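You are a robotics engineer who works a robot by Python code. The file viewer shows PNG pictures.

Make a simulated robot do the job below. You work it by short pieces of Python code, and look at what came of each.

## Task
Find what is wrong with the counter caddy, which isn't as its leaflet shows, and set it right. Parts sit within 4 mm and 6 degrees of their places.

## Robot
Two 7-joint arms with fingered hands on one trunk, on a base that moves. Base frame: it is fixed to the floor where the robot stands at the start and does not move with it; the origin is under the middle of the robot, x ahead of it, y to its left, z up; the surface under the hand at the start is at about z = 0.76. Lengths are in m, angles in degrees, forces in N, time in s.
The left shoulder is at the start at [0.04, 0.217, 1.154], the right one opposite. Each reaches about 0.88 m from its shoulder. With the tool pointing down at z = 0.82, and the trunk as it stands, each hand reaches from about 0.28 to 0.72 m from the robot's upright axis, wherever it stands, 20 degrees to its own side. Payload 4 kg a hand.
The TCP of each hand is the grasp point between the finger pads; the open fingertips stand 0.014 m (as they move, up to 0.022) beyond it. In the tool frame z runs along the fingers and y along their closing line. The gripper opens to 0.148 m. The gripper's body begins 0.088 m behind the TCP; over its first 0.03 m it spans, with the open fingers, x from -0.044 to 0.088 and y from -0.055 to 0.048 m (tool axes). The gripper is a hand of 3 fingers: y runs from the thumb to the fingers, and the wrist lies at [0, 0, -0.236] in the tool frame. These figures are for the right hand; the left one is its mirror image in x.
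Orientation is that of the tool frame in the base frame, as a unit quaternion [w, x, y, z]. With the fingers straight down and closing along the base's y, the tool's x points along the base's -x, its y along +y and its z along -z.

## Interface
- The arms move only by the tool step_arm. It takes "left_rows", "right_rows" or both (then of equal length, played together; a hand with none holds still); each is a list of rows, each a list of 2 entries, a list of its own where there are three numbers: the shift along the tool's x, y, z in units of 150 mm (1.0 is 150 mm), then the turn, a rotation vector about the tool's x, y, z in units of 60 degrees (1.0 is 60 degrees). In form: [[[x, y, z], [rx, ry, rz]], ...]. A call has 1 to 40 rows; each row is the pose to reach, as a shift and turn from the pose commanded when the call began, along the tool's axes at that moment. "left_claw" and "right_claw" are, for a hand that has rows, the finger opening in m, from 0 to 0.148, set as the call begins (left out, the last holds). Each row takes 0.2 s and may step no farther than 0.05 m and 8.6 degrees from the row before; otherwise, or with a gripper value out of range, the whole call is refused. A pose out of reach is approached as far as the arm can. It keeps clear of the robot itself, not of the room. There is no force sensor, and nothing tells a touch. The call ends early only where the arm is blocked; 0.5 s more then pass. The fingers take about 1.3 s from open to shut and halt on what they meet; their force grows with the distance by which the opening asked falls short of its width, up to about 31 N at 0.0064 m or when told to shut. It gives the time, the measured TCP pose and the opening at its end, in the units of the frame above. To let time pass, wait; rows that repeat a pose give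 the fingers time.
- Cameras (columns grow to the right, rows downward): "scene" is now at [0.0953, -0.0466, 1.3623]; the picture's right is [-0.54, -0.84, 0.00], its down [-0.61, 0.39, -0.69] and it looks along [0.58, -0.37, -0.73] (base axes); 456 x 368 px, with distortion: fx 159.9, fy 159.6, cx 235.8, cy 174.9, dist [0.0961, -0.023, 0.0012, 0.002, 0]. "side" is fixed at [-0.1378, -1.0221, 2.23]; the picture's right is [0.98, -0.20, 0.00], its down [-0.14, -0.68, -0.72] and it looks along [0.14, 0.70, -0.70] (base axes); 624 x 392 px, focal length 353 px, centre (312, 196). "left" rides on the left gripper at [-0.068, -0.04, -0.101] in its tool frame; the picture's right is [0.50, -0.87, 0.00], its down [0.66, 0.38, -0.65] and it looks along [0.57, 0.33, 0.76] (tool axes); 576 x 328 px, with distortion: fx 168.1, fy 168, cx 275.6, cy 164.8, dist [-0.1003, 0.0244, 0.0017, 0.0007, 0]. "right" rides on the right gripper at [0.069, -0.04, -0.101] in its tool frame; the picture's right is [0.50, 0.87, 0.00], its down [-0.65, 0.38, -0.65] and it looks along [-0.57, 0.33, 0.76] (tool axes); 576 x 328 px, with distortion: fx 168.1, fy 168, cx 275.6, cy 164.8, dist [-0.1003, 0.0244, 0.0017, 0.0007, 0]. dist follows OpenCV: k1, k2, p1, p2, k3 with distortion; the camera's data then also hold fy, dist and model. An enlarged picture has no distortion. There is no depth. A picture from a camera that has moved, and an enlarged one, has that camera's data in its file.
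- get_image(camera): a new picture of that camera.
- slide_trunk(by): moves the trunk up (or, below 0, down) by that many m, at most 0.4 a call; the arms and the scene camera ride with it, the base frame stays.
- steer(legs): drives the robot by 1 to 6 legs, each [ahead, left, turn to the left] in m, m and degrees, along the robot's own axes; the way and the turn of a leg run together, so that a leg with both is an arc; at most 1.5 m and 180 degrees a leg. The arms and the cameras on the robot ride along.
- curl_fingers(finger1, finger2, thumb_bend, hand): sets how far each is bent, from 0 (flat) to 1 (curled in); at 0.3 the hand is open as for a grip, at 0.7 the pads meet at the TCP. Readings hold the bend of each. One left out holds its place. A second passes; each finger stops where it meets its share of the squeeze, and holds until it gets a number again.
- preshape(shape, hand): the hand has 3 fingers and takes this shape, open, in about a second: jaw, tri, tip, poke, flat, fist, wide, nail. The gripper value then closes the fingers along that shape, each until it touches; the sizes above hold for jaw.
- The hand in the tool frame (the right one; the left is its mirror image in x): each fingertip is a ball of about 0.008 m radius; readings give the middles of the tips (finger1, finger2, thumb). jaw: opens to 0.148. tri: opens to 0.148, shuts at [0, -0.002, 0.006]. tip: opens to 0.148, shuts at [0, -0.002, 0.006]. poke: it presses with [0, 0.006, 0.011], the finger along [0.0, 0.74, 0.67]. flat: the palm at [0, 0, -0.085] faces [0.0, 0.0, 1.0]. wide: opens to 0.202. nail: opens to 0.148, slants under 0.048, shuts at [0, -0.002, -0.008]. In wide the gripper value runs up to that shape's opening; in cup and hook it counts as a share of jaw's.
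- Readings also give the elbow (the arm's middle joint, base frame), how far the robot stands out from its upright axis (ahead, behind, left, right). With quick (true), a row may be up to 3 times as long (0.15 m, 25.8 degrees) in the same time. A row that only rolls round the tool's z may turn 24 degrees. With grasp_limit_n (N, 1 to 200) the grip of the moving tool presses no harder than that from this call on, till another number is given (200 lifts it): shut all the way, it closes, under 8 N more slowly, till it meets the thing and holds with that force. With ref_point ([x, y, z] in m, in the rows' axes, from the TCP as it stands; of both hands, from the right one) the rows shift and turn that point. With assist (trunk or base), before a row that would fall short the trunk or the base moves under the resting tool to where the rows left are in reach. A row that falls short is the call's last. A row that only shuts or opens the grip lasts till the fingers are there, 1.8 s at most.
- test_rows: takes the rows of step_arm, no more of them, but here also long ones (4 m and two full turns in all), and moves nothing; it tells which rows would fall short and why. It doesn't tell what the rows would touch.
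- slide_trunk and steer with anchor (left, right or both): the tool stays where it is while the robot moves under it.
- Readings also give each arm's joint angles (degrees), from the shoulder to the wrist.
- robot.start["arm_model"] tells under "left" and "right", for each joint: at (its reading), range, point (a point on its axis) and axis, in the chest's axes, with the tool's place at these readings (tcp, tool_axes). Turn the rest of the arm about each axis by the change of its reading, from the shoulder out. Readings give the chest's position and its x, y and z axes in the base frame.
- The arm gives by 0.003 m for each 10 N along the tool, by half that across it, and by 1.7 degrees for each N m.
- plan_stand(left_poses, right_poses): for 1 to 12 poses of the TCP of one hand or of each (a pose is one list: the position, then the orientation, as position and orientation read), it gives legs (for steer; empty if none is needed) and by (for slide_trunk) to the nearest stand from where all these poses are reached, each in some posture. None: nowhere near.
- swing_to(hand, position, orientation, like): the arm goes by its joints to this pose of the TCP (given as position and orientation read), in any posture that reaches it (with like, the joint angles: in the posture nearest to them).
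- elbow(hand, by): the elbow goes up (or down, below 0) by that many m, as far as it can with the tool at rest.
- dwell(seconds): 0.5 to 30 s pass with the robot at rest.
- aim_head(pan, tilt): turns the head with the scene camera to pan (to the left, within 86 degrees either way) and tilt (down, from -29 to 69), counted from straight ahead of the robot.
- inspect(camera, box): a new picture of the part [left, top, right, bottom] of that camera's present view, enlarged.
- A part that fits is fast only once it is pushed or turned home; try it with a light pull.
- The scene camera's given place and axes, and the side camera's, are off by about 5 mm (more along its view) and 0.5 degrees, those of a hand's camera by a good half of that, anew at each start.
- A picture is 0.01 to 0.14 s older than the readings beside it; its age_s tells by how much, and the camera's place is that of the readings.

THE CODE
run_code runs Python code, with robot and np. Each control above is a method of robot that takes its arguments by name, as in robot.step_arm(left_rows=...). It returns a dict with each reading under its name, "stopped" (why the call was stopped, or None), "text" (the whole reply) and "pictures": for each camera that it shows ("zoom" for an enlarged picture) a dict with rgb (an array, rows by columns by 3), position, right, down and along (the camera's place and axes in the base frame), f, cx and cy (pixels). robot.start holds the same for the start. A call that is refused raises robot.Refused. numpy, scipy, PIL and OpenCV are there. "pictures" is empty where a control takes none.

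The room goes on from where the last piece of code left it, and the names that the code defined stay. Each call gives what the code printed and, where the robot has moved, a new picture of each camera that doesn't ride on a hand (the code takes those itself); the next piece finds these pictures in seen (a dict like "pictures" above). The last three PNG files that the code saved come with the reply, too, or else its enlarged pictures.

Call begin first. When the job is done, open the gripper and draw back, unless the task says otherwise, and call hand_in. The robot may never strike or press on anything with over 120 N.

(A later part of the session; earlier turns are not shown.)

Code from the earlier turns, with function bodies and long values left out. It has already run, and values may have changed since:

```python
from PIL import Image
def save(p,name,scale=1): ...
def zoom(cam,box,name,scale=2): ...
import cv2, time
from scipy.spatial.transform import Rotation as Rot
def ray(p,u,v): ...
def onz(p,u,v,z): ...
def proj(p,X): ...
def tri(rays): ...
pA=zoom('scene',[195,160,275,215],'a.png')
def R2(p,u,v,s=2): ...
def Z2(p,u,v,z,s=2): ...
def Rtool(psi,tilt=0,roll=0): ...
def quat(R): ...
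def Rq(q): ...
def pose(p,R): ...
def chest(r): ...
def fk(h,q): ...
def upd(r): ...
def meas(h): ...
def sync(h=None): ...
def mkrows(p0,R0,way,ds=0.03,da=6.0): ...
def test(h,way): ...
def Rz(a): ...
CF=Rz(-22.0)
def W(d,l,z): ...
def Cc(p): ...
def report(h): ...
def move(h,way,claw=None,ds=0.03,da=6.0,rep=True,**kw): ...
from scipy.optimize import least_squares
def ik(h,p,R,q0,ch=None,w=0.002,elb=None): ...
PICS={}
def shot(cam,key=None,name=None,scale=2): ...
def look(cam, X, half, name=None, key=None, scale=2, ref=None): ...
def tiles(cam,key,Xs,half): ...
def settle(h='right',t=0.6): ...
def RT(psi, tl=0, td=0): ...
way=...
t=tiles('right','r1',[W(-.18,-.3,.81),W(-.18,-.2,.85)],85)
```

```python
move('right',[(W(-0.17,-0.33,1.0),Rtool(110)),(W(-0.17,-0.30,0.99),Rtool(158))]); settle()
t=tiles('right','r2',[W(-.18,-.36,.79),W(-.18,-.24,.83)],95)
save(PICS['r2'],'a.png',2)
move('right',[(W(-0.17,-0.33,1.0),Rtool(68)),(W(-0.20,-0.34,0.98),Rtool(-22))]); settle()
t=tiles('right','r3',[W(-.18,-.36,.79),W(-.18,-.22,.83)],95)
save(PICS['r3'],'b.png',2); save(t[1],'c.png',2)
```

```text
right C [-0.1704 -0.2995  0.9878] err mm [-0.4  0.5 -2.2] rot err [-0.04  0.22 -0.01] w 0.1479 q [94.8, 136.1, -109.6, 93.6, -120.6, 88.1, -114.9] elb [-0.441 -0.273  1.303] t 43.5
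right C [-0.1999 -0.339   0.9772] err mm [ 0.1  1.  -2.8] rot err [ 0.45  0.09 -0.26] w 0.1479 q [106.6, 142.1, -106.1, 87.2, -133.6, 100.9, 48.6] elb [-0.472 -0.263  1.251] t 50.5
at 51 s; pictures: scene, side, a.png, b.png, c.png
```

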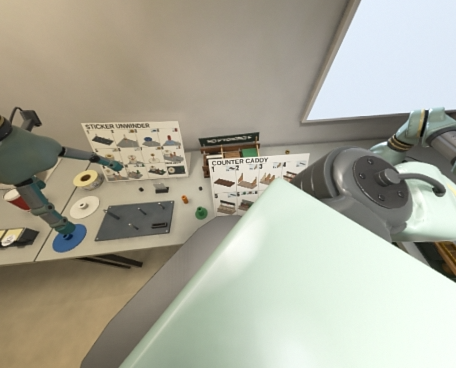

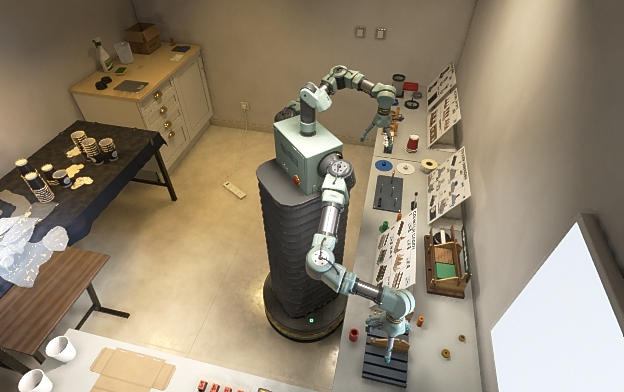

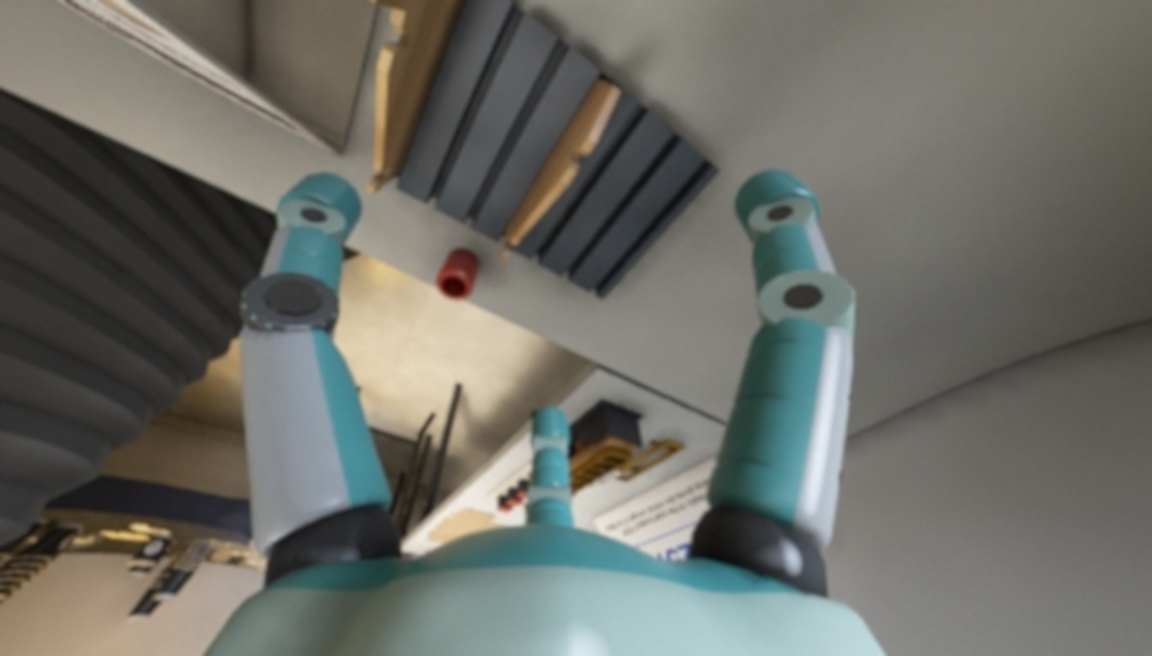

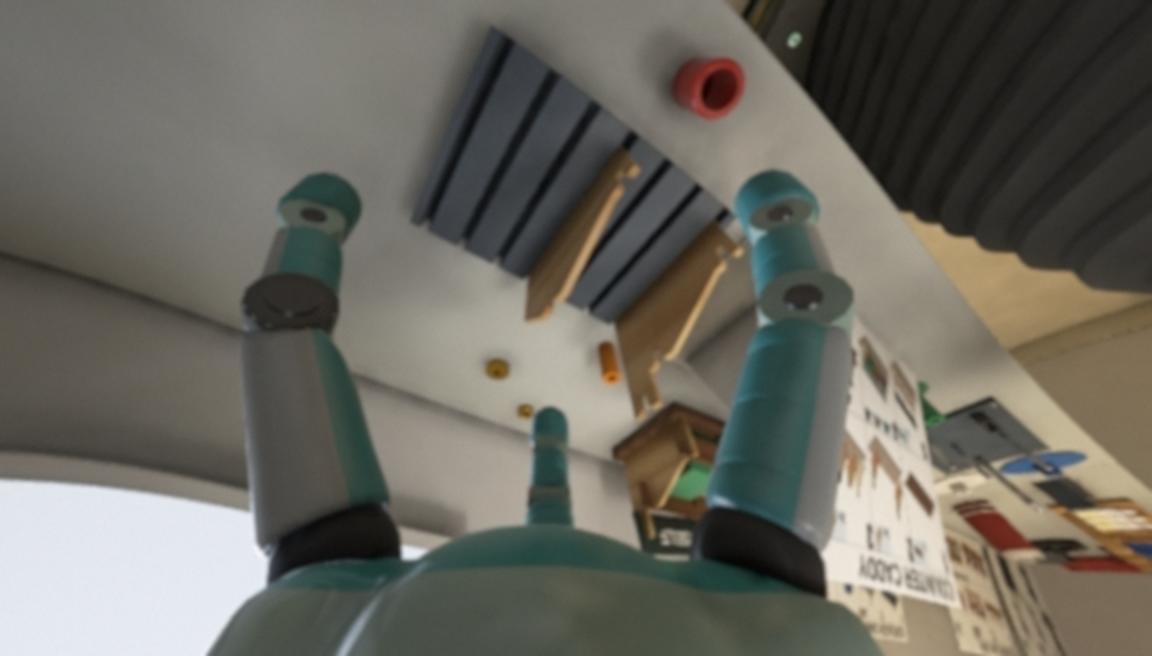

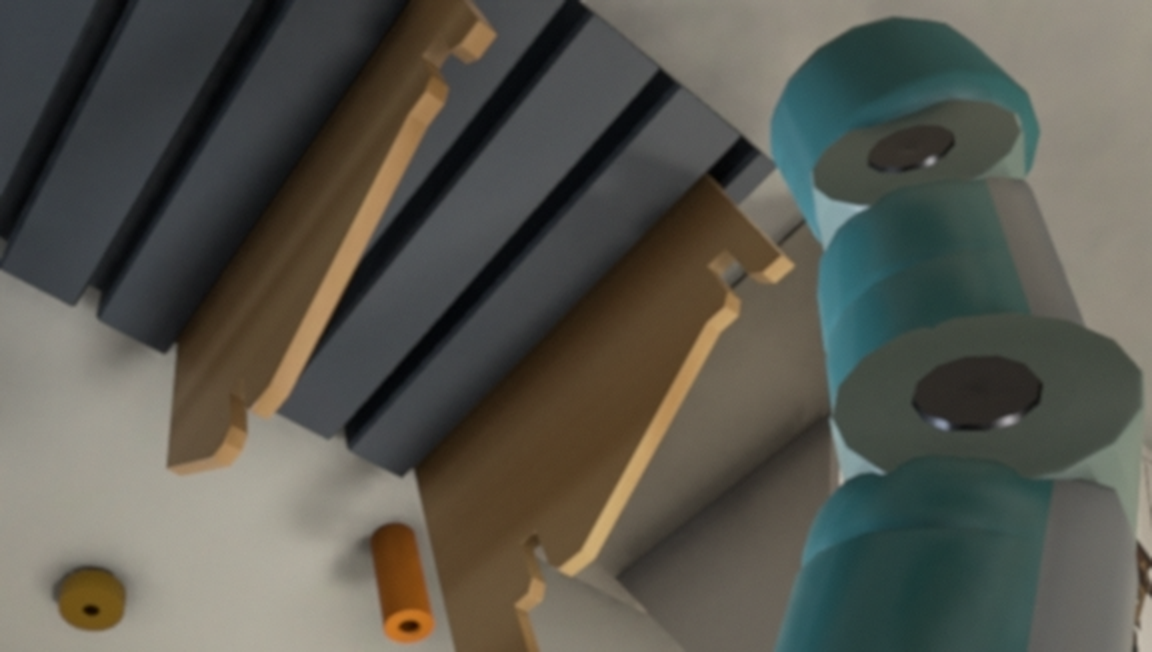

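```python
OBS={
'v2z':dict(gBL=(546,135),gFL=(765,293),tR=(953,22),tD=(660,570),baseBL=(319,565)),
'v3_1':dict(bBL=(452,163),bFL=(412,243),bBR=(711,374),bFR=(670,441),fLb=(279,312),fLf=(256,341),tD=(566,581),gBL=(1073,503),sBR=(1012,468),sFL=(628,548),baseFL=(258,374)),
'v3_0':dict(gBL=(595,195),gFL=(368,420),bBR=(214,62),bFR=(170,128),rRb=(886,377),rRf=(869,391),tD=(63,274),sBR=(529,152),sFL=(128,241)),
'v4_0':dict(gBL=(524,114),gFL=(349,424),gBR=(739,307),gFR=(551,562),rRb=(865,332),rRf=(848,351),hRb=(1097,214),hRf=(1068,243),tR=(523,598),fRb=(586,597),fRf=(578,607),sBR=(462,74),sFL=(48,200)),
'v5_0':dict(gBL=(356,576),gFR=(748,461),hRb=(206,192),hRf=(237,212),rRb=(441,192),rRf=(463,207),fRb=(808,379),fRf=(823,390),tR=(805,467)),
'v6_1':dict(bFR=(461,267),bBR=(436,326),bFL=(718,413),bBL=(688,461),tD=(531,70),fLf=(863,319),fLb=(855,332),sBR=(76,208),sFL=(473,103),baseFL=(863,204)),
'r1_0':dict(td=(753,478)),
'r1_1':dict(td=(909,170),te=(726,367),org=(170,160)),
'r3_1':dict(td=(480,38),te=(776,267),org=(409,626)),
}
def camR(p): return np.stack([p['right'],p['down'],p['along']],1)
CAL={'right':np.zeros(6),'left':np.zeros(6),'scene':np.zeros(6),'side':np.zeros(6)}
def baseR(p):
    return camR(p)
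def corr(p,cal=None,dv=None):
    # corrected camera; cal = shift(3) and turn(3) in the tool's axes
    cam=p['cam']; cal=CAL[cam] if cal is None else cal
    Rt=p['tcp'][1] if p.get('tcp') is not None else np.eye(3)
    pos=np.array(p['position'])+Rt@cal[:3]; Rr=Rot.from_rotvec(Rt@cal[3:]).as_matrix()@camR(p)
    if dv is not None: pos=pos+dv[:3]; Rr=Rot.from_rotvec(dv[3:]).as_matrix()@Rr
    q=dict(p); q['position']=pos; q['right'],q['down'],q['along']=Rr.T
    return q
names=sorted({n for o in OBS.values() for n in o if sum(n in oo for oo in OBS.values())>1})
X0=np.array([tri([R2(PICS[k],*o[n]) for k,o in OBS.items() if n in o])[0] for n in names])
views=sorted({k.split('_')[0].rstrip('z') for k in OBS})
def res(x):
    cal=x[:6]; dv=x[6:6+6*len(views)].reshape(-1,6); X=x[6+6*len(views):].reshape(-1,3); e=[]
    for k,o in OBS.items():
        q=corr(PICS[k],cal,dv[views.index(k.split('_')[0].rstrip('z'))])
        for n,uv in o.items():
            if n in names: e+=list((proj(q,X[names.index(n)])[0]-((np.array(uv)+.5)/2-.5))/0.8)
    e+=list(cal[:3]/0.004)+list(cal[3:]/0.006)+list((dv[:,:3]/0.0005).ravel())+list((dv[:,3:]/0.002).ravel())
    return np.array(e)
x0=np.r_[np.zeros(6+6*len(views)),X0.ravel()]
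print(np.sqrt(np.mean(res(x0)**2)))
s=least_squares(res,x0,loss='soft_l1',x_scale=0.001); print(np.sqrt(np.mean(s.fun**2)),s.x[:3]*1000,np.degrees(s.x[3:6]))
print(np.sqrt(np.diag(np.linalg.inv(s.jac.T@s.jac)))[:6]*1000)
print(s.x[6:6+6*len(views)].reshape(-1,6)*1000)
X=s.x[6+6*len(views):].reshape(-1,3)
for n,x in zip(names,X): print(n,(Cc(x)*1000).round(1))
CAL['right']=s.x[:6].copy()
print(PICS['v3_1']['f'],PICS['v3_1']['cx'],PICS['v3_1']['along'],PICS['v3']['along'])
```

```text
1.5340883095364366
0.9229452928059015 [-0.0746  1.1229  0.0142] [-0.0012 -0.104   0.188 ]
[1.1873 0.9786 3.9996 2.7793 3.4055 3.8933]
[[ 0.0639  0.0498 -0.0567 -0.1967 -0.0376 -0.2238]
 [-0.0639 -0.0498  0.0567  0.0685 -0.063  -0.0092]
 [ 0.0924 -0.432   0.0586 -2.3253 -0.4395 -0.4853]
 [ 0.0494 -0.1326  0.0248 -0.4655 -0.4876 -1.1556]
 [-0.439   0.0737 -0.8514  0.7629  1.8468  0.1541]
 [ 0.1817  0.048   0.3124  0.7423 -0.4805  0.4686]
 [ 0.019   0.4497  0.0844  1.2434 -0.2468  0.8423]]
bBL [ 82.3 311.2 866.6]
bBR [ 81.3 227.7 867.1]
bFL [ 65.  311.8 863.9]
bFR [ 63.9 226.8 865.1]
baseFL [  6.8 338.8 781.8]
fLb [ 32.2 337.3 840.4]
fLf [ 24.3 338.9 845.6]
fRb [ 25.9   4.1 844.6]
fRf [ 21.4   4.2 845.2]
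gBL [111.6 109.  859.8]
gFL [ 30.5 109.9 857.8]
gFR [ 30.4  27.3 854.8]
hRb [146.3  12.6 944.4]
hRf [141.2  12.8 943.9]
org [ -39.7 -167.3  820.1]
rRb [120.6   5.7 884.9]
rRf [115.7   5.9 885.1]
sBR [110.9 126.  845.9]
sFL [ 32.7 211.9 842. ]
tD [ 16.  223.2 844.9]
tR [ 14.1  23.4 844.3]
td [-239.5 -297.   839.4]
te [-233.4 -185.5  840.4]
452.9 198.5 [-0.6502 -0.0914 -0.7543] [-0.6502 -0.0914 -0.7543]
at 51 s; pictures: none, as the robot has not moved
```

```python
from PIL import ImageDraw
def ortho(p,o,ex,ey,xr,yr,name=None,ppm=6000,grid=0.01,gain=1.0):
    q=corr(p); xs=np.arange(xr[0],xr[1],1/ppm); ys=np.arange(yr[1],yr[0],-1/ppm)
    Xg,Yg=np.meshgrid(xs,ys); P=np.array(o)+Xg[...,None]*np.array(ex)+Yg[...,None]*np.array(ey)
    uv=proj(q,P.reshape(-1,3)).reshape(len(ys),len(xs),2).astype(np.float32)
    im=cv2.remap(p['rgb'].astype(np.uint8),uv[...,0],uv[...,1],cv2.INTER_CUBIC)
    im=np.clip(255*(im/255.)**(1/gain),0,255).astype(np.uint8)
    I=Image.fromarray(im); d=ImageDraw.Draw(I,'RGBA')
    if grid:
        for x in np.arange(np.ceil(xr[0]/grid),xr[1]/grid):
            u=(x*grid-xr[0])*ppm; d.line([(u,0),(u,I.height)],fill=(0,255,255,70)); d.text((u+2,2),str(int(round(x*grid*1000))),fill=(255,255,0,255))
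        for y in np.arange(np.ceil(yr[0]/grid),yr[1]/grid):
            v=(yr[1]-y*grid)*ppm; d.line([(0,v),(I.width,v)],fill=(0,255,255,70)); d.text((2,v+2),str(int(round(y*grid*1000))),fill=(255,255,0,255))
    if name: I.save(name)
    return I
Dv,Lv,Zv=CF.T
# rack top plane, and panel planes
ortho(PICS['r3_0'],W(0,0,.778),Dv,Lv,(-.28,-.06),(-.45,-.25),'a.png',ppm=4500,gain=1.5)
ortho(PICS['r1_0'],W(0,0,.778),Dv,Lv,(-.28,-.06),(-.45,-.16),'b.png',ppm=3500,gain=1.5)
ortho(PICS['r2_0'],W(0,0,.778),Dv,Lv,(-.28,-.06),(-.45,-.2),'c.png',ppm=4000,gain=1.5)
```

```text
at 51 s; pictures: a.png, b.png, c.png
```

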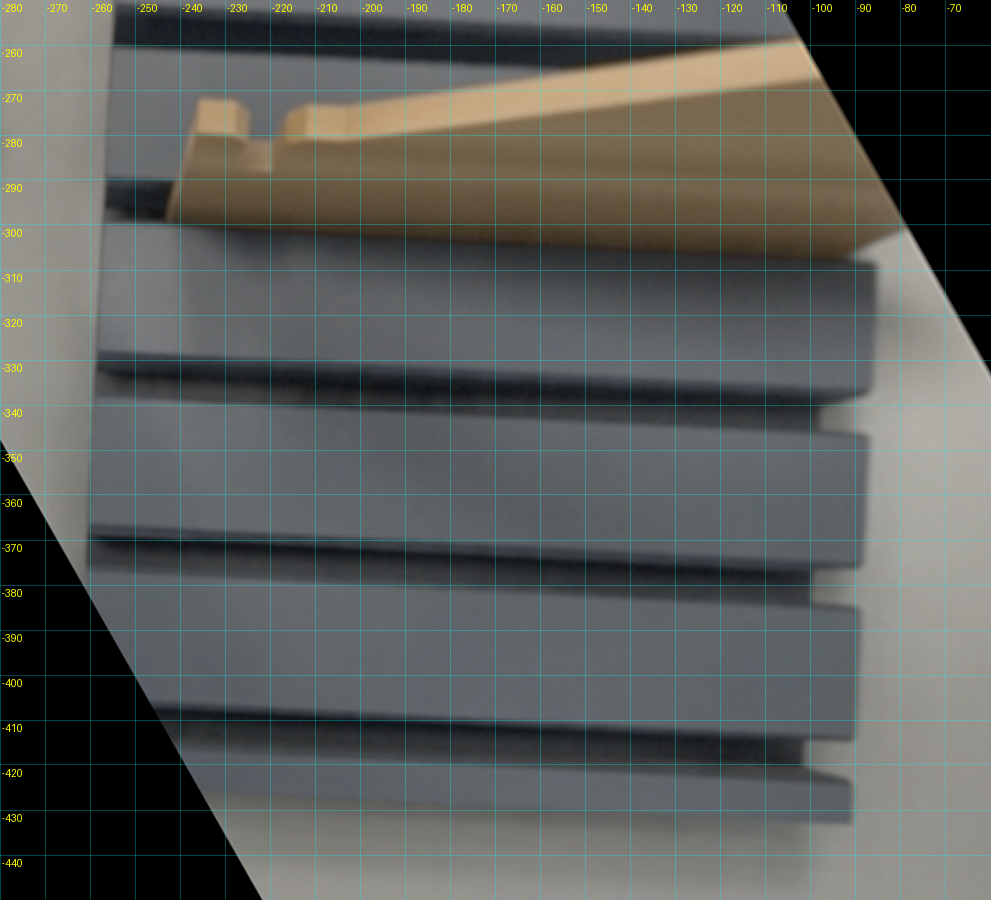

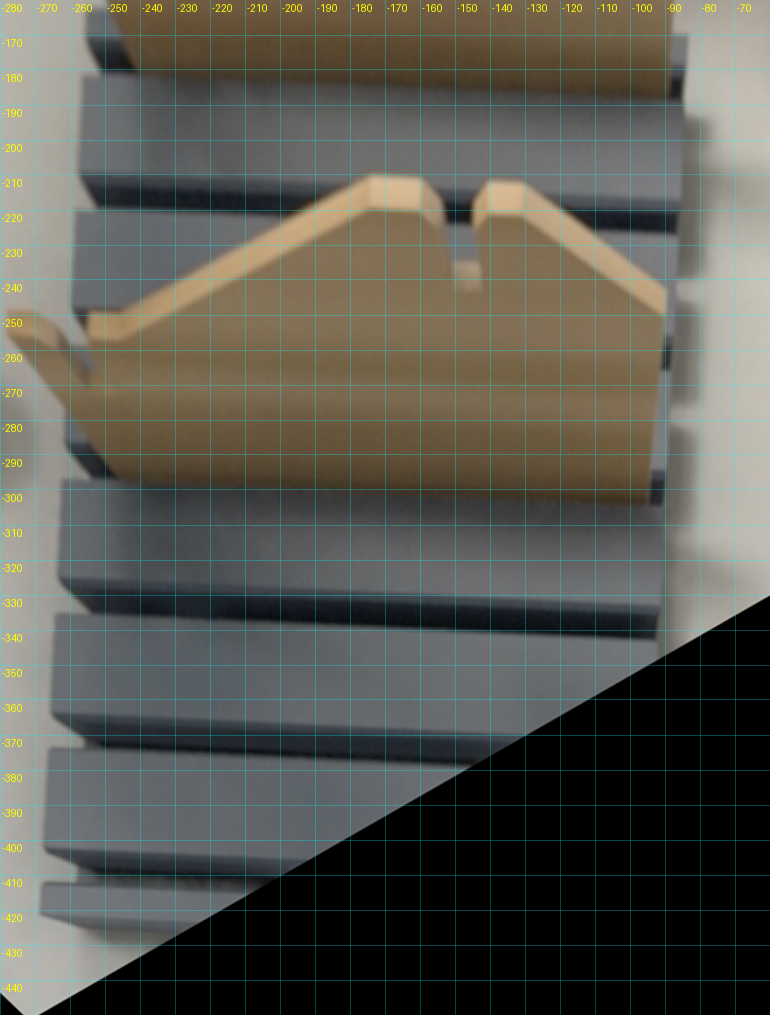

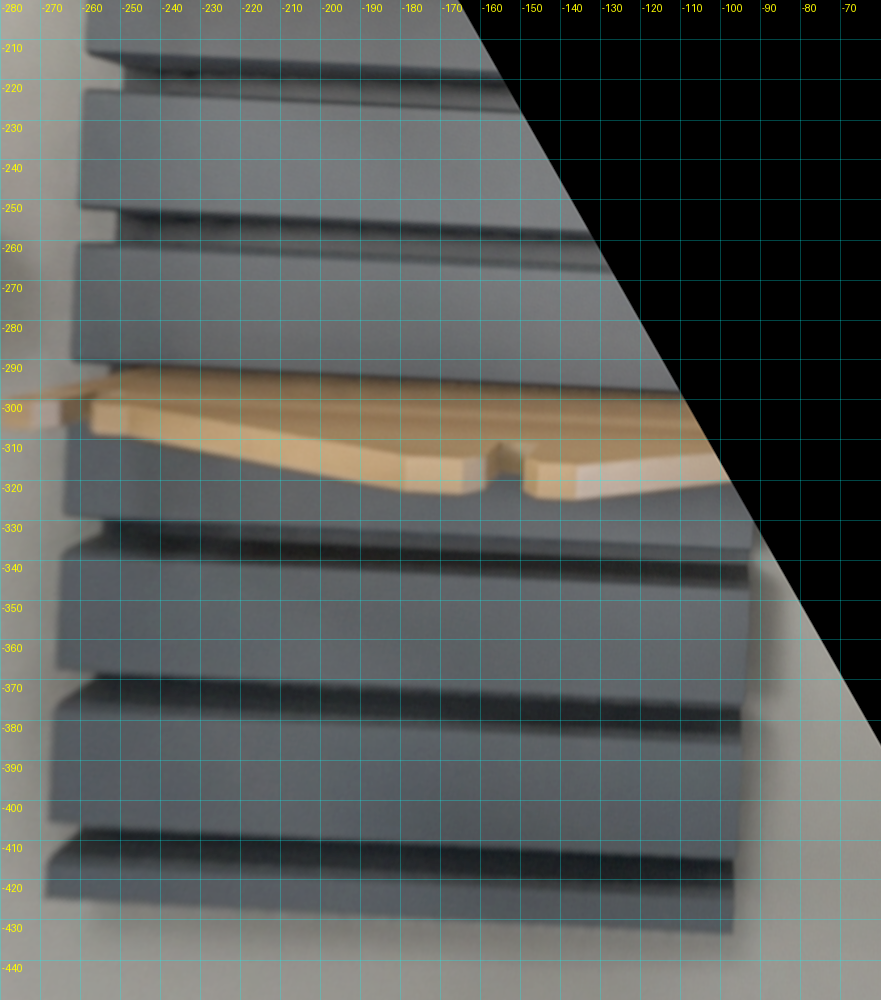

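```python
RF=Rz(-24.8); Dr,Lr,_=RF.T
o=W(-.2395,-.300,0)
ortho(PICS['r1_0'],o,Dr,Zv,(-.02,.17),(.76,.90),'a.png',ppm=6000,gain=1.3)
o=W(-.2334,-.1885,0)
ortho(PICS['r1_1'],o,Dr,Zv,(-.02,.17),(.76,.94),'b.png',ppm=6000,gain=1.3)
pA['cam']='scene'; pA['tcp']=None
CF2=Rz(-22.5)
ortho(pA,W(.1157,0,0),-CF2[:,1],Zv,(-.36,.02),(.82,.97),'c.png',ppm=3500,gain=1.3)
```

```text
at 51 s; pictures: a.png, b.png, c.png
```

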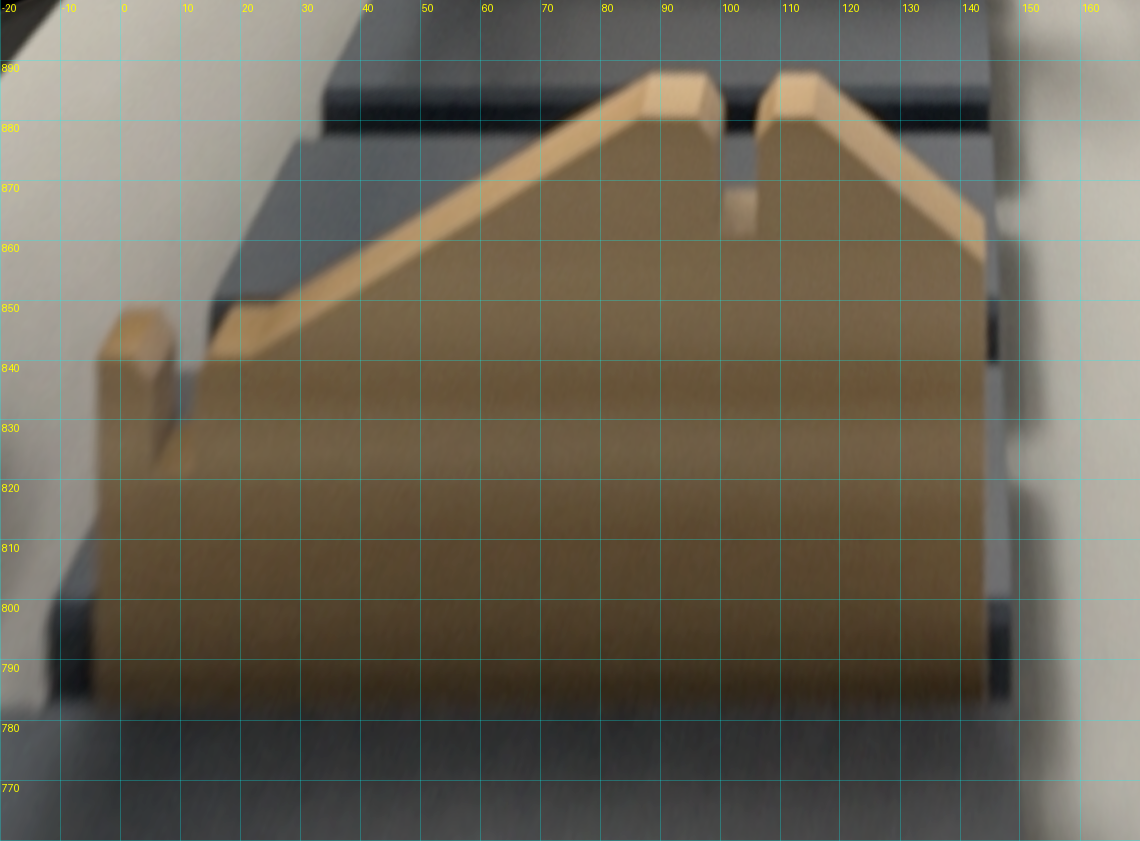

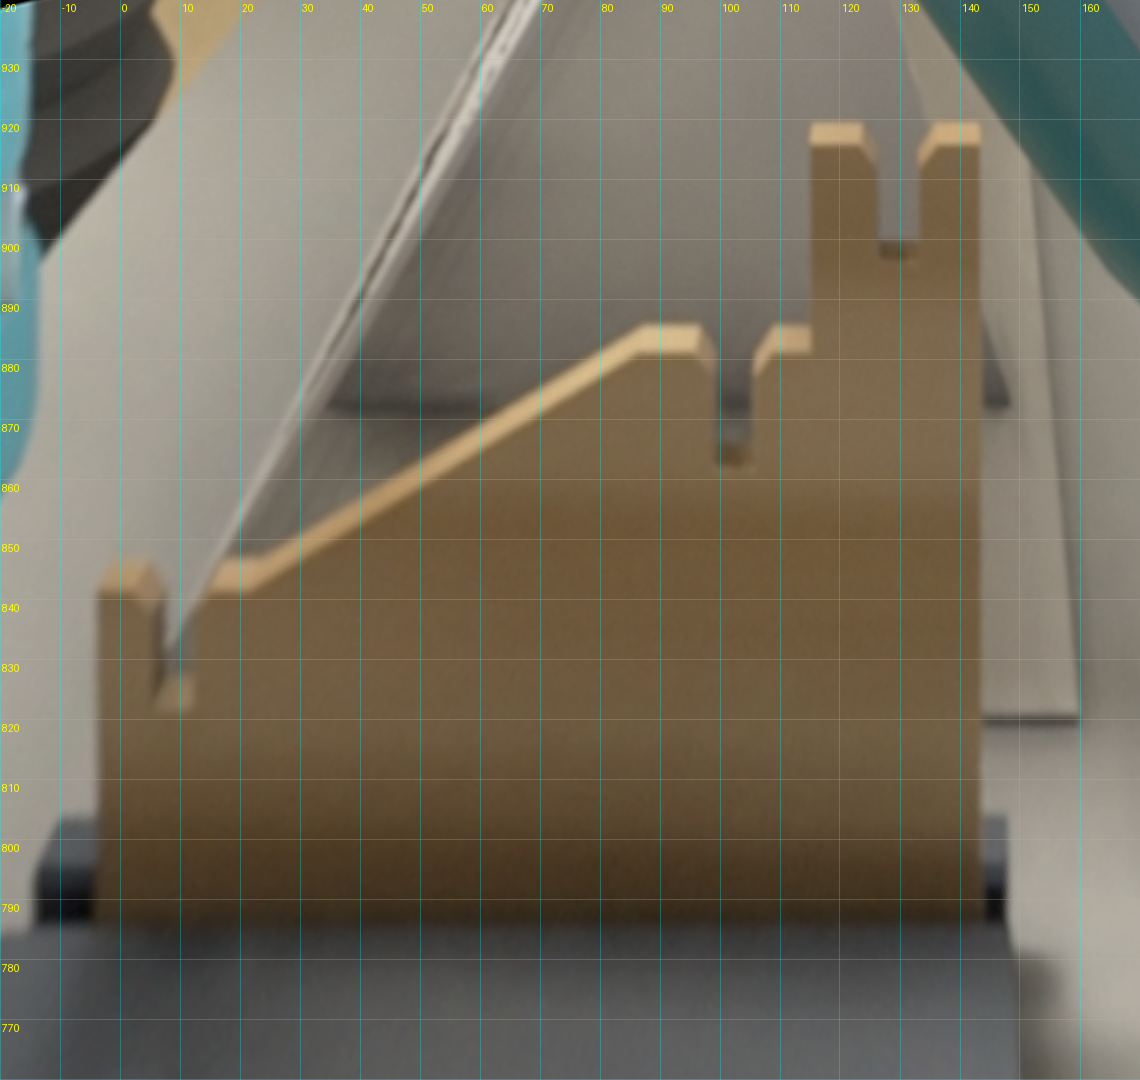

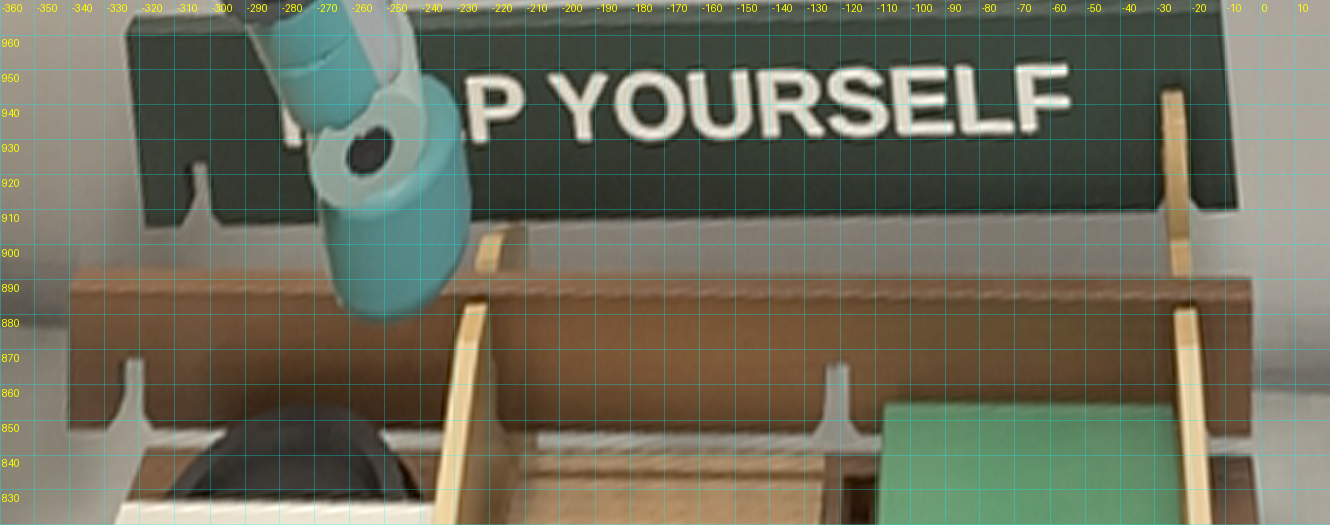

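```python
from matplotlib.path import Path as MPath
```

```text
Traceback (most recent call last):
  File "code21", line 2, in <module>
    from matplotlib.path import Path as MPath
ModuleNotFoundError: No module named 'matplotlib'
at 51 s; pictures: none, as the robot has not moved
```

```python
from scipy.ndimage import map_coordinates, gaussian_filter
def inpoly(P,poly):
    x,y=P[:,0:1],P[:,1:2]; a=poly[None]; b=np.roll(poly,-1,0)[None]
    c=((a[...,1]>y)!=(b[...,1]>y))&(x<(b[...,0]-a[...,0])*(y-a[...,1])/(b[...,1]-a[...,1]+1e-15)+a[...,0])
    return c.sum(1)%2==1
class Prism:
    # profile in local (x,z), thickness along local y in [-t/2,t/2]
    def __init__(s,name,poly,t,R,p,fit=True,skip=()):
        s.name=name; s.poly=np.array(poly,float); s.t=t; s.R=R; s.p=np.array(p,float); s.fit=fit
        n=len(s.poly); L=np.zeros((2*n,3)); L[:n,0]=L[n:,0]=s.poly[:,0]; L[:n,2]=L[n:,2]=s.poly[:,1]; L[:n,1]=-t/2; L[n:,1]=t/2
        s.V=L@R.T+s.p
        s.E=np.array([(i,(i+1)%n) for i in range(n)]+[(n+i,n+(i+1)%n) for i in range(n)]+[(i,n+i) for i in range(n)])
    def hides(s,o,P,eps=0.0012):
        ol=s.R.T@(o-s.p); Pl=(P-s.p)@s.R; d=Pl-ol; L=np.linalg.norm(d,axis=1); tm=1-eps/L; h=np.zeros(len(P),bool)
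        for y in(-s.t/2,s.t/2):
            t=(y-ol[1])/(d[:,1]+1e-15); Q=ol+d*t[:,None]; m=(t>0)&(t<tm)
            if m.any(): h[m]|=inpoly(Q[m][:,[0,2]],s.poly)
        a=s.poly; e=np.roll(a,-1,0)-a; d2=d[:,[0,2]]; w=a-ol[[0,2]]
        den=d2[:,0:1]*e[None,:,1]-d2[:,1:2]*e[None,:,0]+1e-15
        t=(w[:,0]*e[:,1]-w[:,1]*e[:,0])[None]/den; u=(w[None,:,0]*d2[:,1:2]-w[None,:,1]*d2[:,0:1])/den
        y=ol[1]+t*d[:,1:2]
        h|=((t>0)&(t<tm[:,None])&(u>=0)&(u<=1)&(abs(y)<=s.t/2)).any(1)
        return h
def box(name,R,c,size,fit=True):
    x,y,z=np.array(size)/2
    return Prism(name,[(-x,-z),(x,-z),(x,z),(-x,z)],2*y,R,c,fit)
def notch(u,top,G,dep=None):
    w=G['nw']/2; dep=dep or G['nd']
    return [(u-w-G['cw'],top),(u-w,top-G['ch']),(u-w,top-dep),(u+w,top-dep),(u+w,top-G['ch']),(u+w+G['cw'],top)]
def panel_poly(G,end):
    # x from the middle, z from the top of the front part
    a=G['pl']/2; h2=G['h2']
    P=[(-a,-G['h1']),(-a,0)]+notch(G['u1'],0,G)+[(G['s1'],0),(G['s2'],h2)]+notch(G['u2'],h2,G)
    if end: P+=[(G['s3'],h2),(G['s3'],G['h3'])]+notch(G['u3'],G['h3'],G)+[(a,G['h3'])]
    else: P+=[(G['s3'],h2),(a,G['h4'])]
    return P+[(a,-G['h1'])]
def rail_poly(G,L,H,us):
    # x from the middle, z from the top edge
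    P=[(L/2,-H),(L/2,0),(-L/2,0),(-L/2,-H)]; w=G['rnw']/2
    for u in us: P+=[(u-w-G['rcw'],-H),(u-w,-H+G['rch']),(u-w,-H+G['rnd']),(u+w,-H+G['rnd']),(u+w,-H+G['rch']),(u+w+G['rcw'],-H)]
    return P
G=dict(pl=.148,h1=.078,h2=.040,h3=.075,h4=.016,u1=-.0615,u2=.0325,u3=.0595,s1=-.048,s2=.017,s3=.045,nw=.0068,nd=.02,cw=.003,ch=.0045,t=.0058,
 rL=.337,rH=.04,rnw=.007,rcw=.004,rch=.006,rnd=.02,rt=.0058,hL=.324,hH=.058,ht=.0058,pitch=.1,
 bL=.337,bD=.167,bT=.022,gw=.008,gl=.15,pz=.061,
 kL=.257,kD=.17,kT=.024,kp=.0378,kw=.0095)
def setpose(n,p,yaw):
    for k,v in zip('xyz',p): G[n+k]=v
    G[n+'a']=0.;G[n+'b']=0.;G[n+'c']=np.radians(yaw)
def getpose(G,n):
    return Rot.from_euler('ZYX',[G[n+'c'],G[n+'b'],G[n+'a']]).as_matrix(),np.array([G[n+'x'],G[n+'y'],G[n+'z']])
def PK(n,s='xyzabc'): return [n+k for k in s]
setpose('B.',W(.086,.1725,.783),-22.5)       # base: middle of its top
RB,pB_=getpose(G,'B.')
setpose('ER.',pB_+RB@[0,-.15,.061],-22.5); setpose('DL.',pB_+RB@[0,.05,.061],-22.5)
setpose('RF.',pB_+RB@[-.0615,0,.061],67.5); setpose('RR.',pB_+RB@[.0325,0,.101],67.5); setpose('H.',pB_+RB@[.0595,0,.160],67.5)
setpose('K.',W(-.172,-.299,.786),-24.8)
setpose('DR.',W(-.2395,-.297,.8405)+Dr*.070,-24.8); setpose('EL.',W(-.2334,-.1855,.8405)+Dr*.070,-24.8)
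setpose('G.',W(.071,.0685,.858),-22.5); G.update(gD=.081,gL=.082)
setpose('S.',W(.072,.169,.844),-22.5); G.update(sD=.078,sL=.085)
setpose('C.',W(.073,.269,.865),-22.5)
def build(G,only=None):
    out=[]
    def want(n): return only is None or n in only
    for n,e in [('ER.',1),('EL.',1),('DL.',0),('DR.',0)]:
        if want(n): out.append(Prism(n,panel_poly(G,e),G['t'],*getpose(G,n)))
    q=G['pitch']
    for n in ['RF.','RR.']:
        if want(n): out.append(Prism(n,rail_poly(G,G['rL'],G['rH'],[-1.5*q,-.5*q,.5*q,1.5*q]),G['rt'],*getpose(G,n)))
    if want('H.'): out.append(Prism('H.',rail_poly(G,G['hL'],G['hH'],[-1.5*q,1.5*q]),G['ht'],*getpose(G,'H.')))
    if want('B.'):
        R,p=getpose(G,'B.'); out.append(box('B.',R,p-R[:,2]*G['bT']/2,(G['bD'],G['bL'],G['bT'])))
        for i,l in enumerate([-1.5*q,-.5*q,.5*q,1.5*q]): out.append(box('B.',R,p+R@[0,l,0.00005],(G['gl'],G['gw'],0.00001)))
    if want('K.'):
        R,p=getpose(G,'K.'); P=[(-G['kL']/2,-G['kT']),(-G['kL']/2,0)]
        for i in range(-3,4):
            u=i*G['kp']; w=G['kw']/2; P+=[(u-w,0),(u-.0035,-.004),(u-.0035,-.02),(u+.0035,-.02),(u+.0035,-.004),(u+w,0)]
        P+=[(G['kL']/2,0),(G['kL']/2,-G['kT'])]
        out.append(Prism('K.',P,G['kD'],R@Rz(90),p))
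    if want('G.'): R,p=getpose(G,'G.'); out.append(box('G.',R,p-[0,0,.037],(G['gD'],G['gL'],.074)))
    if want('S.'): R,p=getpose(G,'S.'); out.append(box('S.',R,p-[0,0,.03],(G['sD'],G['sL'],.06),False))
    if want('C.'):
        R,p=getpose(G,'C.'); out.append(Prism('C.',[(.042*np.cos(a),.042*np.sin(a)) for a in np.arange(12)*np.pi/6],.08,R@Rot.from_euler('x',90,degrees=True).as_matrix(),p-[0,0,.04],False))
    return out
MASK_OPEN=[np.array(x)/2 for x in([(270,205),(300,165),(345,165),(370,200),(345,290),(410,500),(410,656),(230,656),(232,290)],[(728,205),(750,162),(800,162),(830,205),(865,290),(865,656),(680,656),(700,490),(750,290)],[(522,400),(578,400),(582,530),(520,530)],[(0,656),(230,560),(550,512),(860,560),(1152,656)])]
def handmask(p,P):
    M=p.get('mask',MASK_OPEN if p['cam']=='right' else None)
    if not M: return np.zeros(len(P),bool)
    q=dict(p); q.update(f=168.1,fy=168.,cx=275.6,cy=164.8,dist=[-0.1003,0.0244,0.0017,0.0007,0]); uv=proj(q,P)
    return np.any([inpoly(uv,m) for m in M],0)
def samples(sol,p,q,step=0.005,only=None):
    I=[];P=[]
    for si,s in enumerate(sol):
        if not s.fit or (only and s.name not in only): continue
        for a,b in s.E:
            L=np.linalg.norm(s.V[a]-s.V[b])
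            if L<0.003: continue
            n=max(1,int(L/step))
            for t in (np.arange(n)+.5)/n: I.append((si,a,b,t)); P.append(s.V[a]*(1-t)+s.V[b]*t)
    I=np.array(I);P=np.array(P); uv=proj(q,P); H,Wd=p['rgb'].shape[:2]
    m=(uv[:,0]>3)&(uv[:,0]<Wd-4)&(uv[:,1]>3)&(uv[:,1]<H-4)&((P-q['position'])@q['along']>0.02)
    m[m]=~handmask(p,P[m])
    for s in sol:
        if m.any(): m[m]=~s.hides(np.array(q['position']),P[m])
    return I[m],P[m]
def overlay(p,name=None,scale=2,G_=None,only=None,dv=None,gain=1.3):
    sol=build(G_ or G); q=corr(p,None,dv if dv is not None else p.get('dv'))
    I,P=samples(sol,p,q,0.0012,only); im=np.clip(255*(p['rgb']/255.)**(1/gain),0,255).astype(np.uint8)
    im=cv2.resize(im,None,fx=scale,fy=scale,interpolation=cv2.INTER_CUBIC)
    for u,v in (proj(q,P)+.5)*scale-.5: im[int(round(v)),int(round(u))]=(0,255,255); im[int(round(v)),int(round(u))+1]=(0,255,255)
    if name: Image.fromarray(im).save(name)
    return im
overlay(PICS['v5_0'],'a.png'); overlay(PICS['v6_1'],'b.png'); overlay(PICS['r1_0'],'c.png')
```

```text
at 51 s; pictures: a.png, b.png, c.png
```

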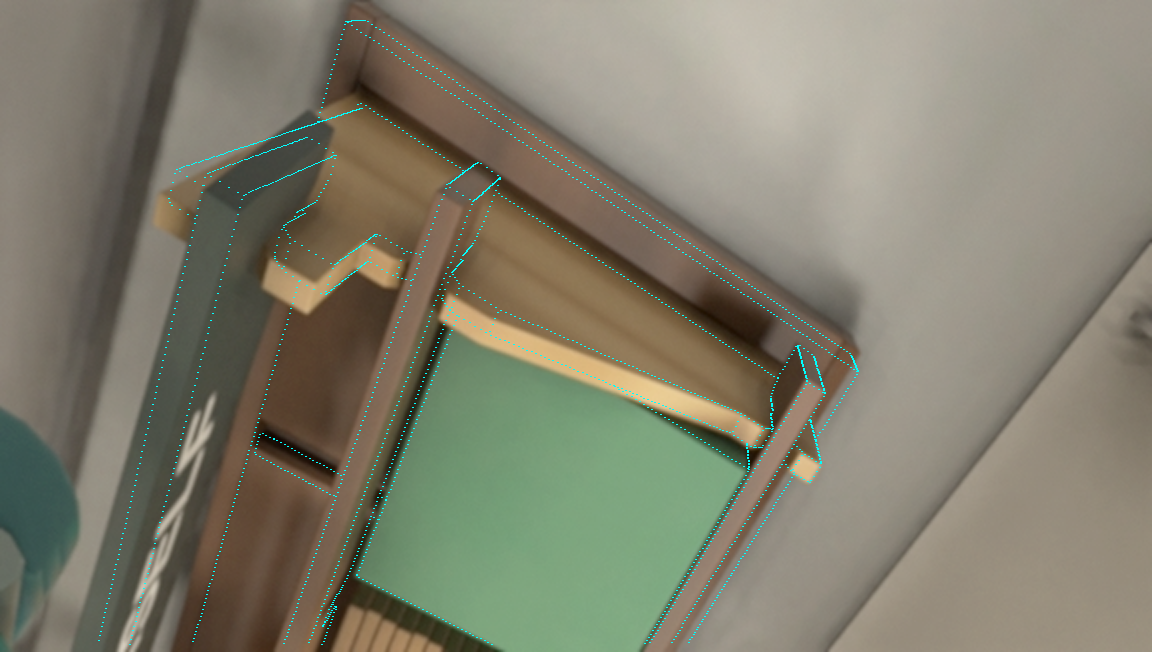

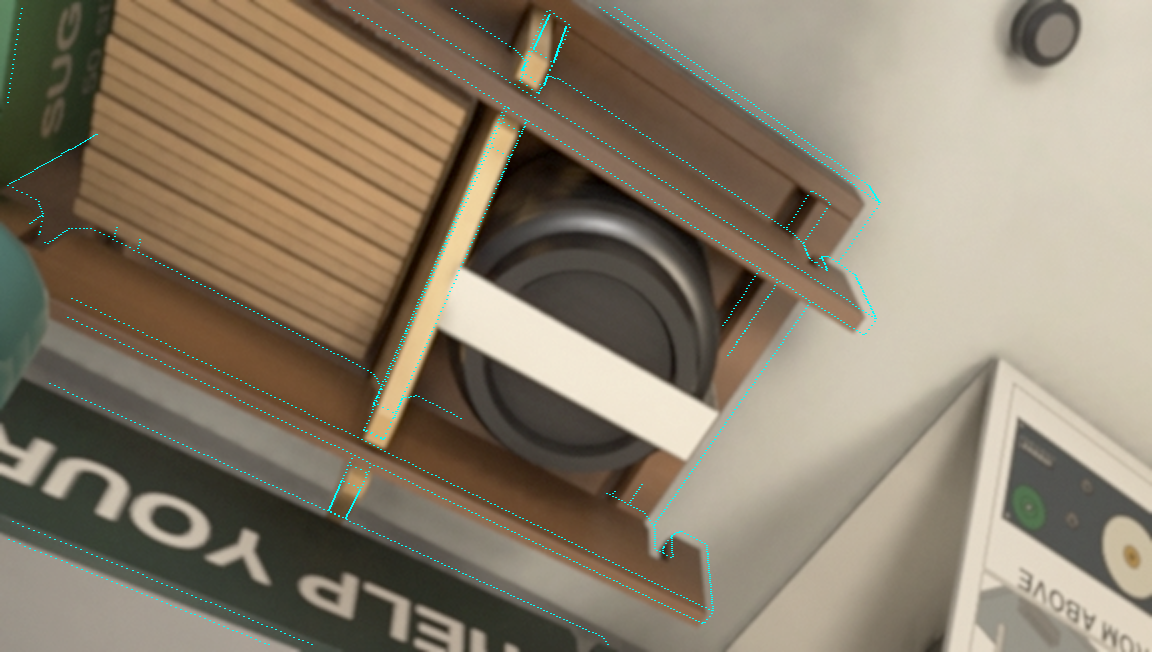

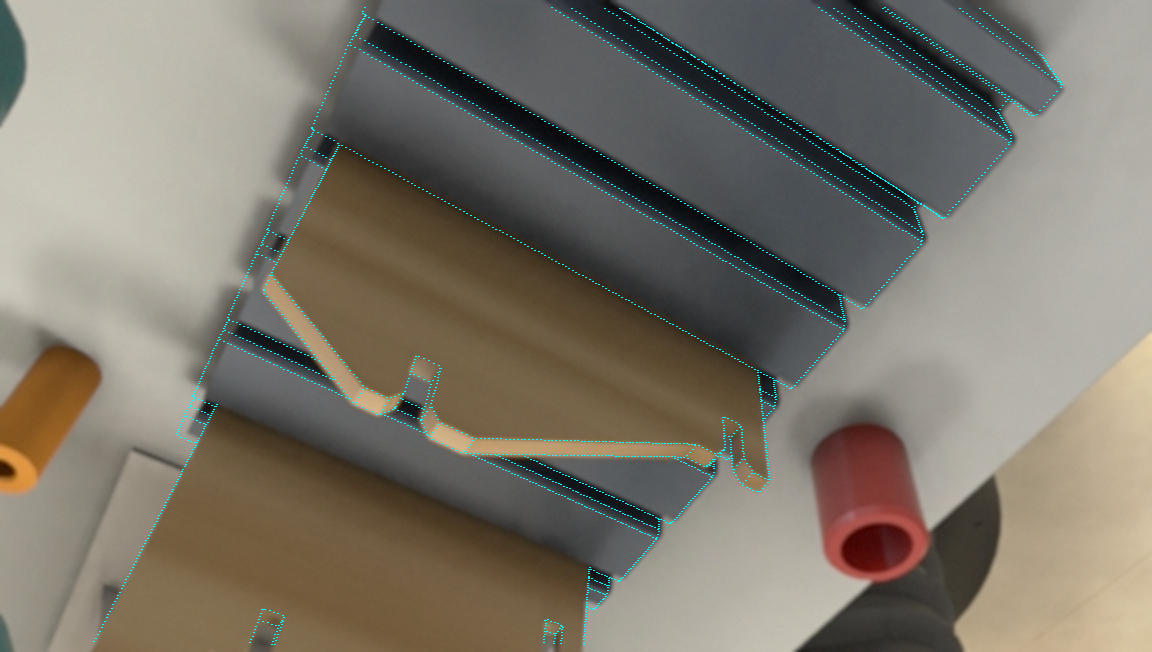

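```python
def edge_search(p,uv,nrm,rng,thr=2.0):
    if 'sm' not in p:
        im=255*(p['rgb'].astype(float)/255)**0.75; p['sm']=gaussian_filter(im,(0.6,0.6,0))
    s=np.arange(-rng-1,rng+1.01,0.5); tg=np.stack([-nrm[:,1],nrm[:,0]],1); prof=0
    for k in(-2,-1,0,1,2):
        Q=uv[:,None]+s[None,:,None]*nrm[:,None]+k*tg[:,None]
        prof=prof+np.stack([map_coordinates(p['sm'][...,c],[Q[...,1],Q[...,0]],order=1,mode='nearest') for c in range(3)],-1)/5
    g=np.linalg.norm(prof[:,2:]-prof[:,:-2],axis=2); s=s[1:-1]
    pk=(g[:,1:-1]>=g[:,:-2])&(g[:,1:-1]>g[:,2:])&(g[:,1:-1]>thr)
    sc=np.where(pk,np.sqrt(g[:,1:-1])*np.exp(-.5*(s[1:-1]/(rng*.6))**2),0); i=sc.argmax(1)+1; ok=sc.max(1)>0; r=np.arange(len(uv))
    a,b,c=g[r,i-1],g[r,i],g[r,i+1]; off=s[i]+.5*.5*(a-c)/(a-2*b+c-1e-9)
    return off,ok,np.minimum(b/10,1)
def fit(keys,free,rngs=(6,4,3,2,2),cal=False,dv=True,only=None,sig=None,step=0.004,verbose=True,ties=None,dvs=(0.0005,0.002)):
    pics=[PICS[k] if isinstance(k,str) else k for k in keys]
    vk=[(k.split('_')[0].rstrip('z') if isinstance(k,str) else id(k)) for k in keys]; vs=list(dict.fromkeys(vk))
    G0=dict(G); sig=sig or {}
    nf=len(free); nc=6 if cal else 0; nv=6*len(vs) if dv else 0
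    DV=np.array([next((p.get('dv') for p,k in zip(pics,vk) if k==v and p.get('dv') is not None),np.zeros(6)) for v in vs])
    def bld(g):
        if ties: g=dict(g); ties(g)
        return build(g)
    for rng in rngs:
        sol=bld(G); dsol=[]
        for f in free:
            g=dict(G); g[f]+=1e-5; dsol.append([(a.V-b.V)/1e-5 for a,b in zip(bld(g),sol)])
        off_=np.r_[0,np.cumsum([len(s.V) for s in sol])]; V=np.vstack([s.V for s in sol]); dV=np.array([np.vstack(d) for d in dsol]).reshape(nf,len(V),3)
        Js=[];rs=[];ws=[]
        for p,k in zip(pics,vk):
            vi=vs.index(k); q=corr(p,None,DV[vi]); I,P=samples(sol,p,q,step,only)
            if len(P)<3: continue
            ia=(off_[I[:,0].astype(int)]+I[:,1]).astype(int); ib=(off_[I[:,0].astype(int)]+I[:,2]).astype(int); t=I[:,3:4]
            uv=proj(q,P); e=V[ib]-V[ia]; e/=np.linalg.norm(e,axis=1)[:,None]; tg=proj(q,P+e*1e-4)-uv; ln=np.linalg.norm(tg,axis=1); tg/=ln[:,None]
            nrm=np.stack([-tg[:,1],tg[:,0]],1); off,ok,w=edge_search(p,uv,nrm,rng)
            dist=np.linalg.norm(P-q['position'],axis=1); ok&=ln>0.25*1e-4*q['f']/dist
            JP=np.stack([((proj(q,P+np.eye(3)[j]*1e-5)-uv)*nrm).sum(1)/1e-5 for j in range(3)],1)
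            J=np.zeros((len(P),nf+nc+nv))
            if nf: J[:,:nf]=np.einsum('fnk,nk->nf',dV[:,ia]*(1-t)+dV[:,ib]*t,JP)
            Jc=np.hstack([-JP,-np.cross(P-q['position'],JP)])
            if cal and p['cam']==cal: Rt=p['tcp'][1] if p.get('tcp') else np.eye(3); J[:,nf:nf+3]=Jc[:,:3]@Rt; J[:,nf+3:nf+6]=Jc[:,3:]@Rt
            if dv: J[:,nf+nc+6*vi:nf+nc+6*vi+6]=Jc
            Js.append(J[ok]);rs.append(off[ok]);ws.append(w[ok])
        J=np.vstack(Js);r=np.concatenate(rs);w0=np.concatenate(ws)
        ps_=np.array([sig.get(f,0.04 if f[-2:] in('.a','.b','.c') else 0.005) for f in free]+([.004]*3+[.006]*3 if cal else [])+(([dvs[0]]*3+[dvs[1]]*3)*len(vs) if dv else []))
        cur=np.r_[[G[f]-G0[f] for f in free],CAL[cal] if cal else [],DV.ravel() if dv else []]
        x=np.zeros(J.shape[1]); c=max(0.6,rng/4)
        for it in range(12):
            w=w0/(1+((r-J@x)/c)**2)/1.5**2
            A=J.T@(J*w[:,None])+np.diag(1/ps_**2); x=np.linalg.solve(A,J.T@(w*r)-cur/ps_**2)
        for f,d in zip(free,x): G[f]+=d
        if cal: CAL[cal]=CAL[cal]+x[nf:nf+6]
        if dv: DV+=x[nf+nc:].reshape(-1,6)
    if ties: ties(G)
    if dv:
        for p,k in zip(pics,vk): p['dv']=DV[vs.index(k)]
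    sd=np.sqrt(np.diag(np.linalg.inv(A)))
    if verbose:
        print('n',len(r),'median px',np.median(abs(r-J@x)).round(2))
        print({f:(round(np.degrees(G[f]),2) if f[-2:] in('.a','.b','.c') else round(G[f]*1000,2)) for f in free})
        if cal: print('cal',CAL[cal][:3]*1000,np.degrees(CAL[cal][3:]),sd[nf:nf+6]*1000)
        if dv: print('dv',(DV*1000).round(1).tolist())
    return dict(zip(free,sd))
CK=[k for k in PICS if k[0]=='v' and ('_' in k or k.endswith('z'))]; RK=[k for k in PICS if k[0]=='r' and '_' in k]
t0=time.time()
free=PK('B.','xyzc')+sum([PK(n) for n in['ER.','DL.','RF.','RR.','H.']],[])+PK('G.','xyzc')+['gD','gL','bL','bD','hL','hH','rL']
fit(CK,free,rngs=(8,6,4,3,3)); print(time.time()-t0)
overlay(PICS['v5_0'],'a.png'); overlay(PICS['v6_1'],'b.png'); overlay(PICS['v4_0'],'c.png')
```

```text
n 8336 median px 0.34
{'B.x': np.float64(703.21), 'B.y': np.float64(-162.04), 'B.z': np.float64(782.7), 'B.c': np.float64(-22.4), 'ER.x': np.float64(647.35), 'ER.y': np.float64(-297.9), 'ER.z': np.float64(844.97), 'ER.a': np.float64(-2.84), 'ER.b': np.float64(0.67), 'ER.c': np.float64(-22.28), 'DL.x': np.float64(723.01), 'DL.y': np.float64(-113.35), 'DL.z': np.float64(844.68), 'DL.a': np.float64(-3.41), 'DL.b': np.float64(0.07), 'DL.c': np.float64(-22.43), 'RF.x': np.float64(646.5), 'RF.y': np.float64(-137.19), 'RF.z': np.float64(845.08), 'RF.a': np.float64(0.29), 'RF.b': np.float64(0.27), 'RF.c': np.float64(67.57), 'RR.x': np.float64(734.92), 'RR.y': np.float64(-171.34), 'RR.z': np.float64(884.59), 'RR.a': np.float64(-0.01), 'RR.b': np.float64(0.04), 'RR.c': np.float64(67.56), 'H.x': np.float64(757.43), 'H.y': np.float64(-179.56), 'H.z': np.float64(947.81), 'H.a': np.float64(-0.25), 'H.b': np.float64(-1.97), 'H.c': np.float64(68.5), 'G.x': np.float64(651.09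), 'G.y': np.float64(-249.74), 'G.z': np.float64(858.72), 'G.c': np.float64(-22.42), 'gD': np.float64(81.35), 'gL': np.float64(81.32), 'bL': np.float64(337.79), 'bD': np.float64(165.01), 'hL': np.float64(329.83), 'hH': np.float64(58.79), 'rL': np.float64(335.18)}
dv [[-0.0, 0.3, 0.3, 2.7, -1.4, -0.4], [0.3, -1.0, -0.3, -1.2, -0.8, 1.2], [0.2, 0.0, 0.1, -1.0, -0.3, -0.5], [-0.3, 0.4, -0.9, -0.7, 0.7, -0.7], [0.2, -0.1, 0.5, -0.3, 1.2, -0.8], [-0.3, 0.5, 0.2, 3.2, 0.3, 0.6]]
6.633615970611572
at 51 s; pictures: a.png, b.png, c.png
```

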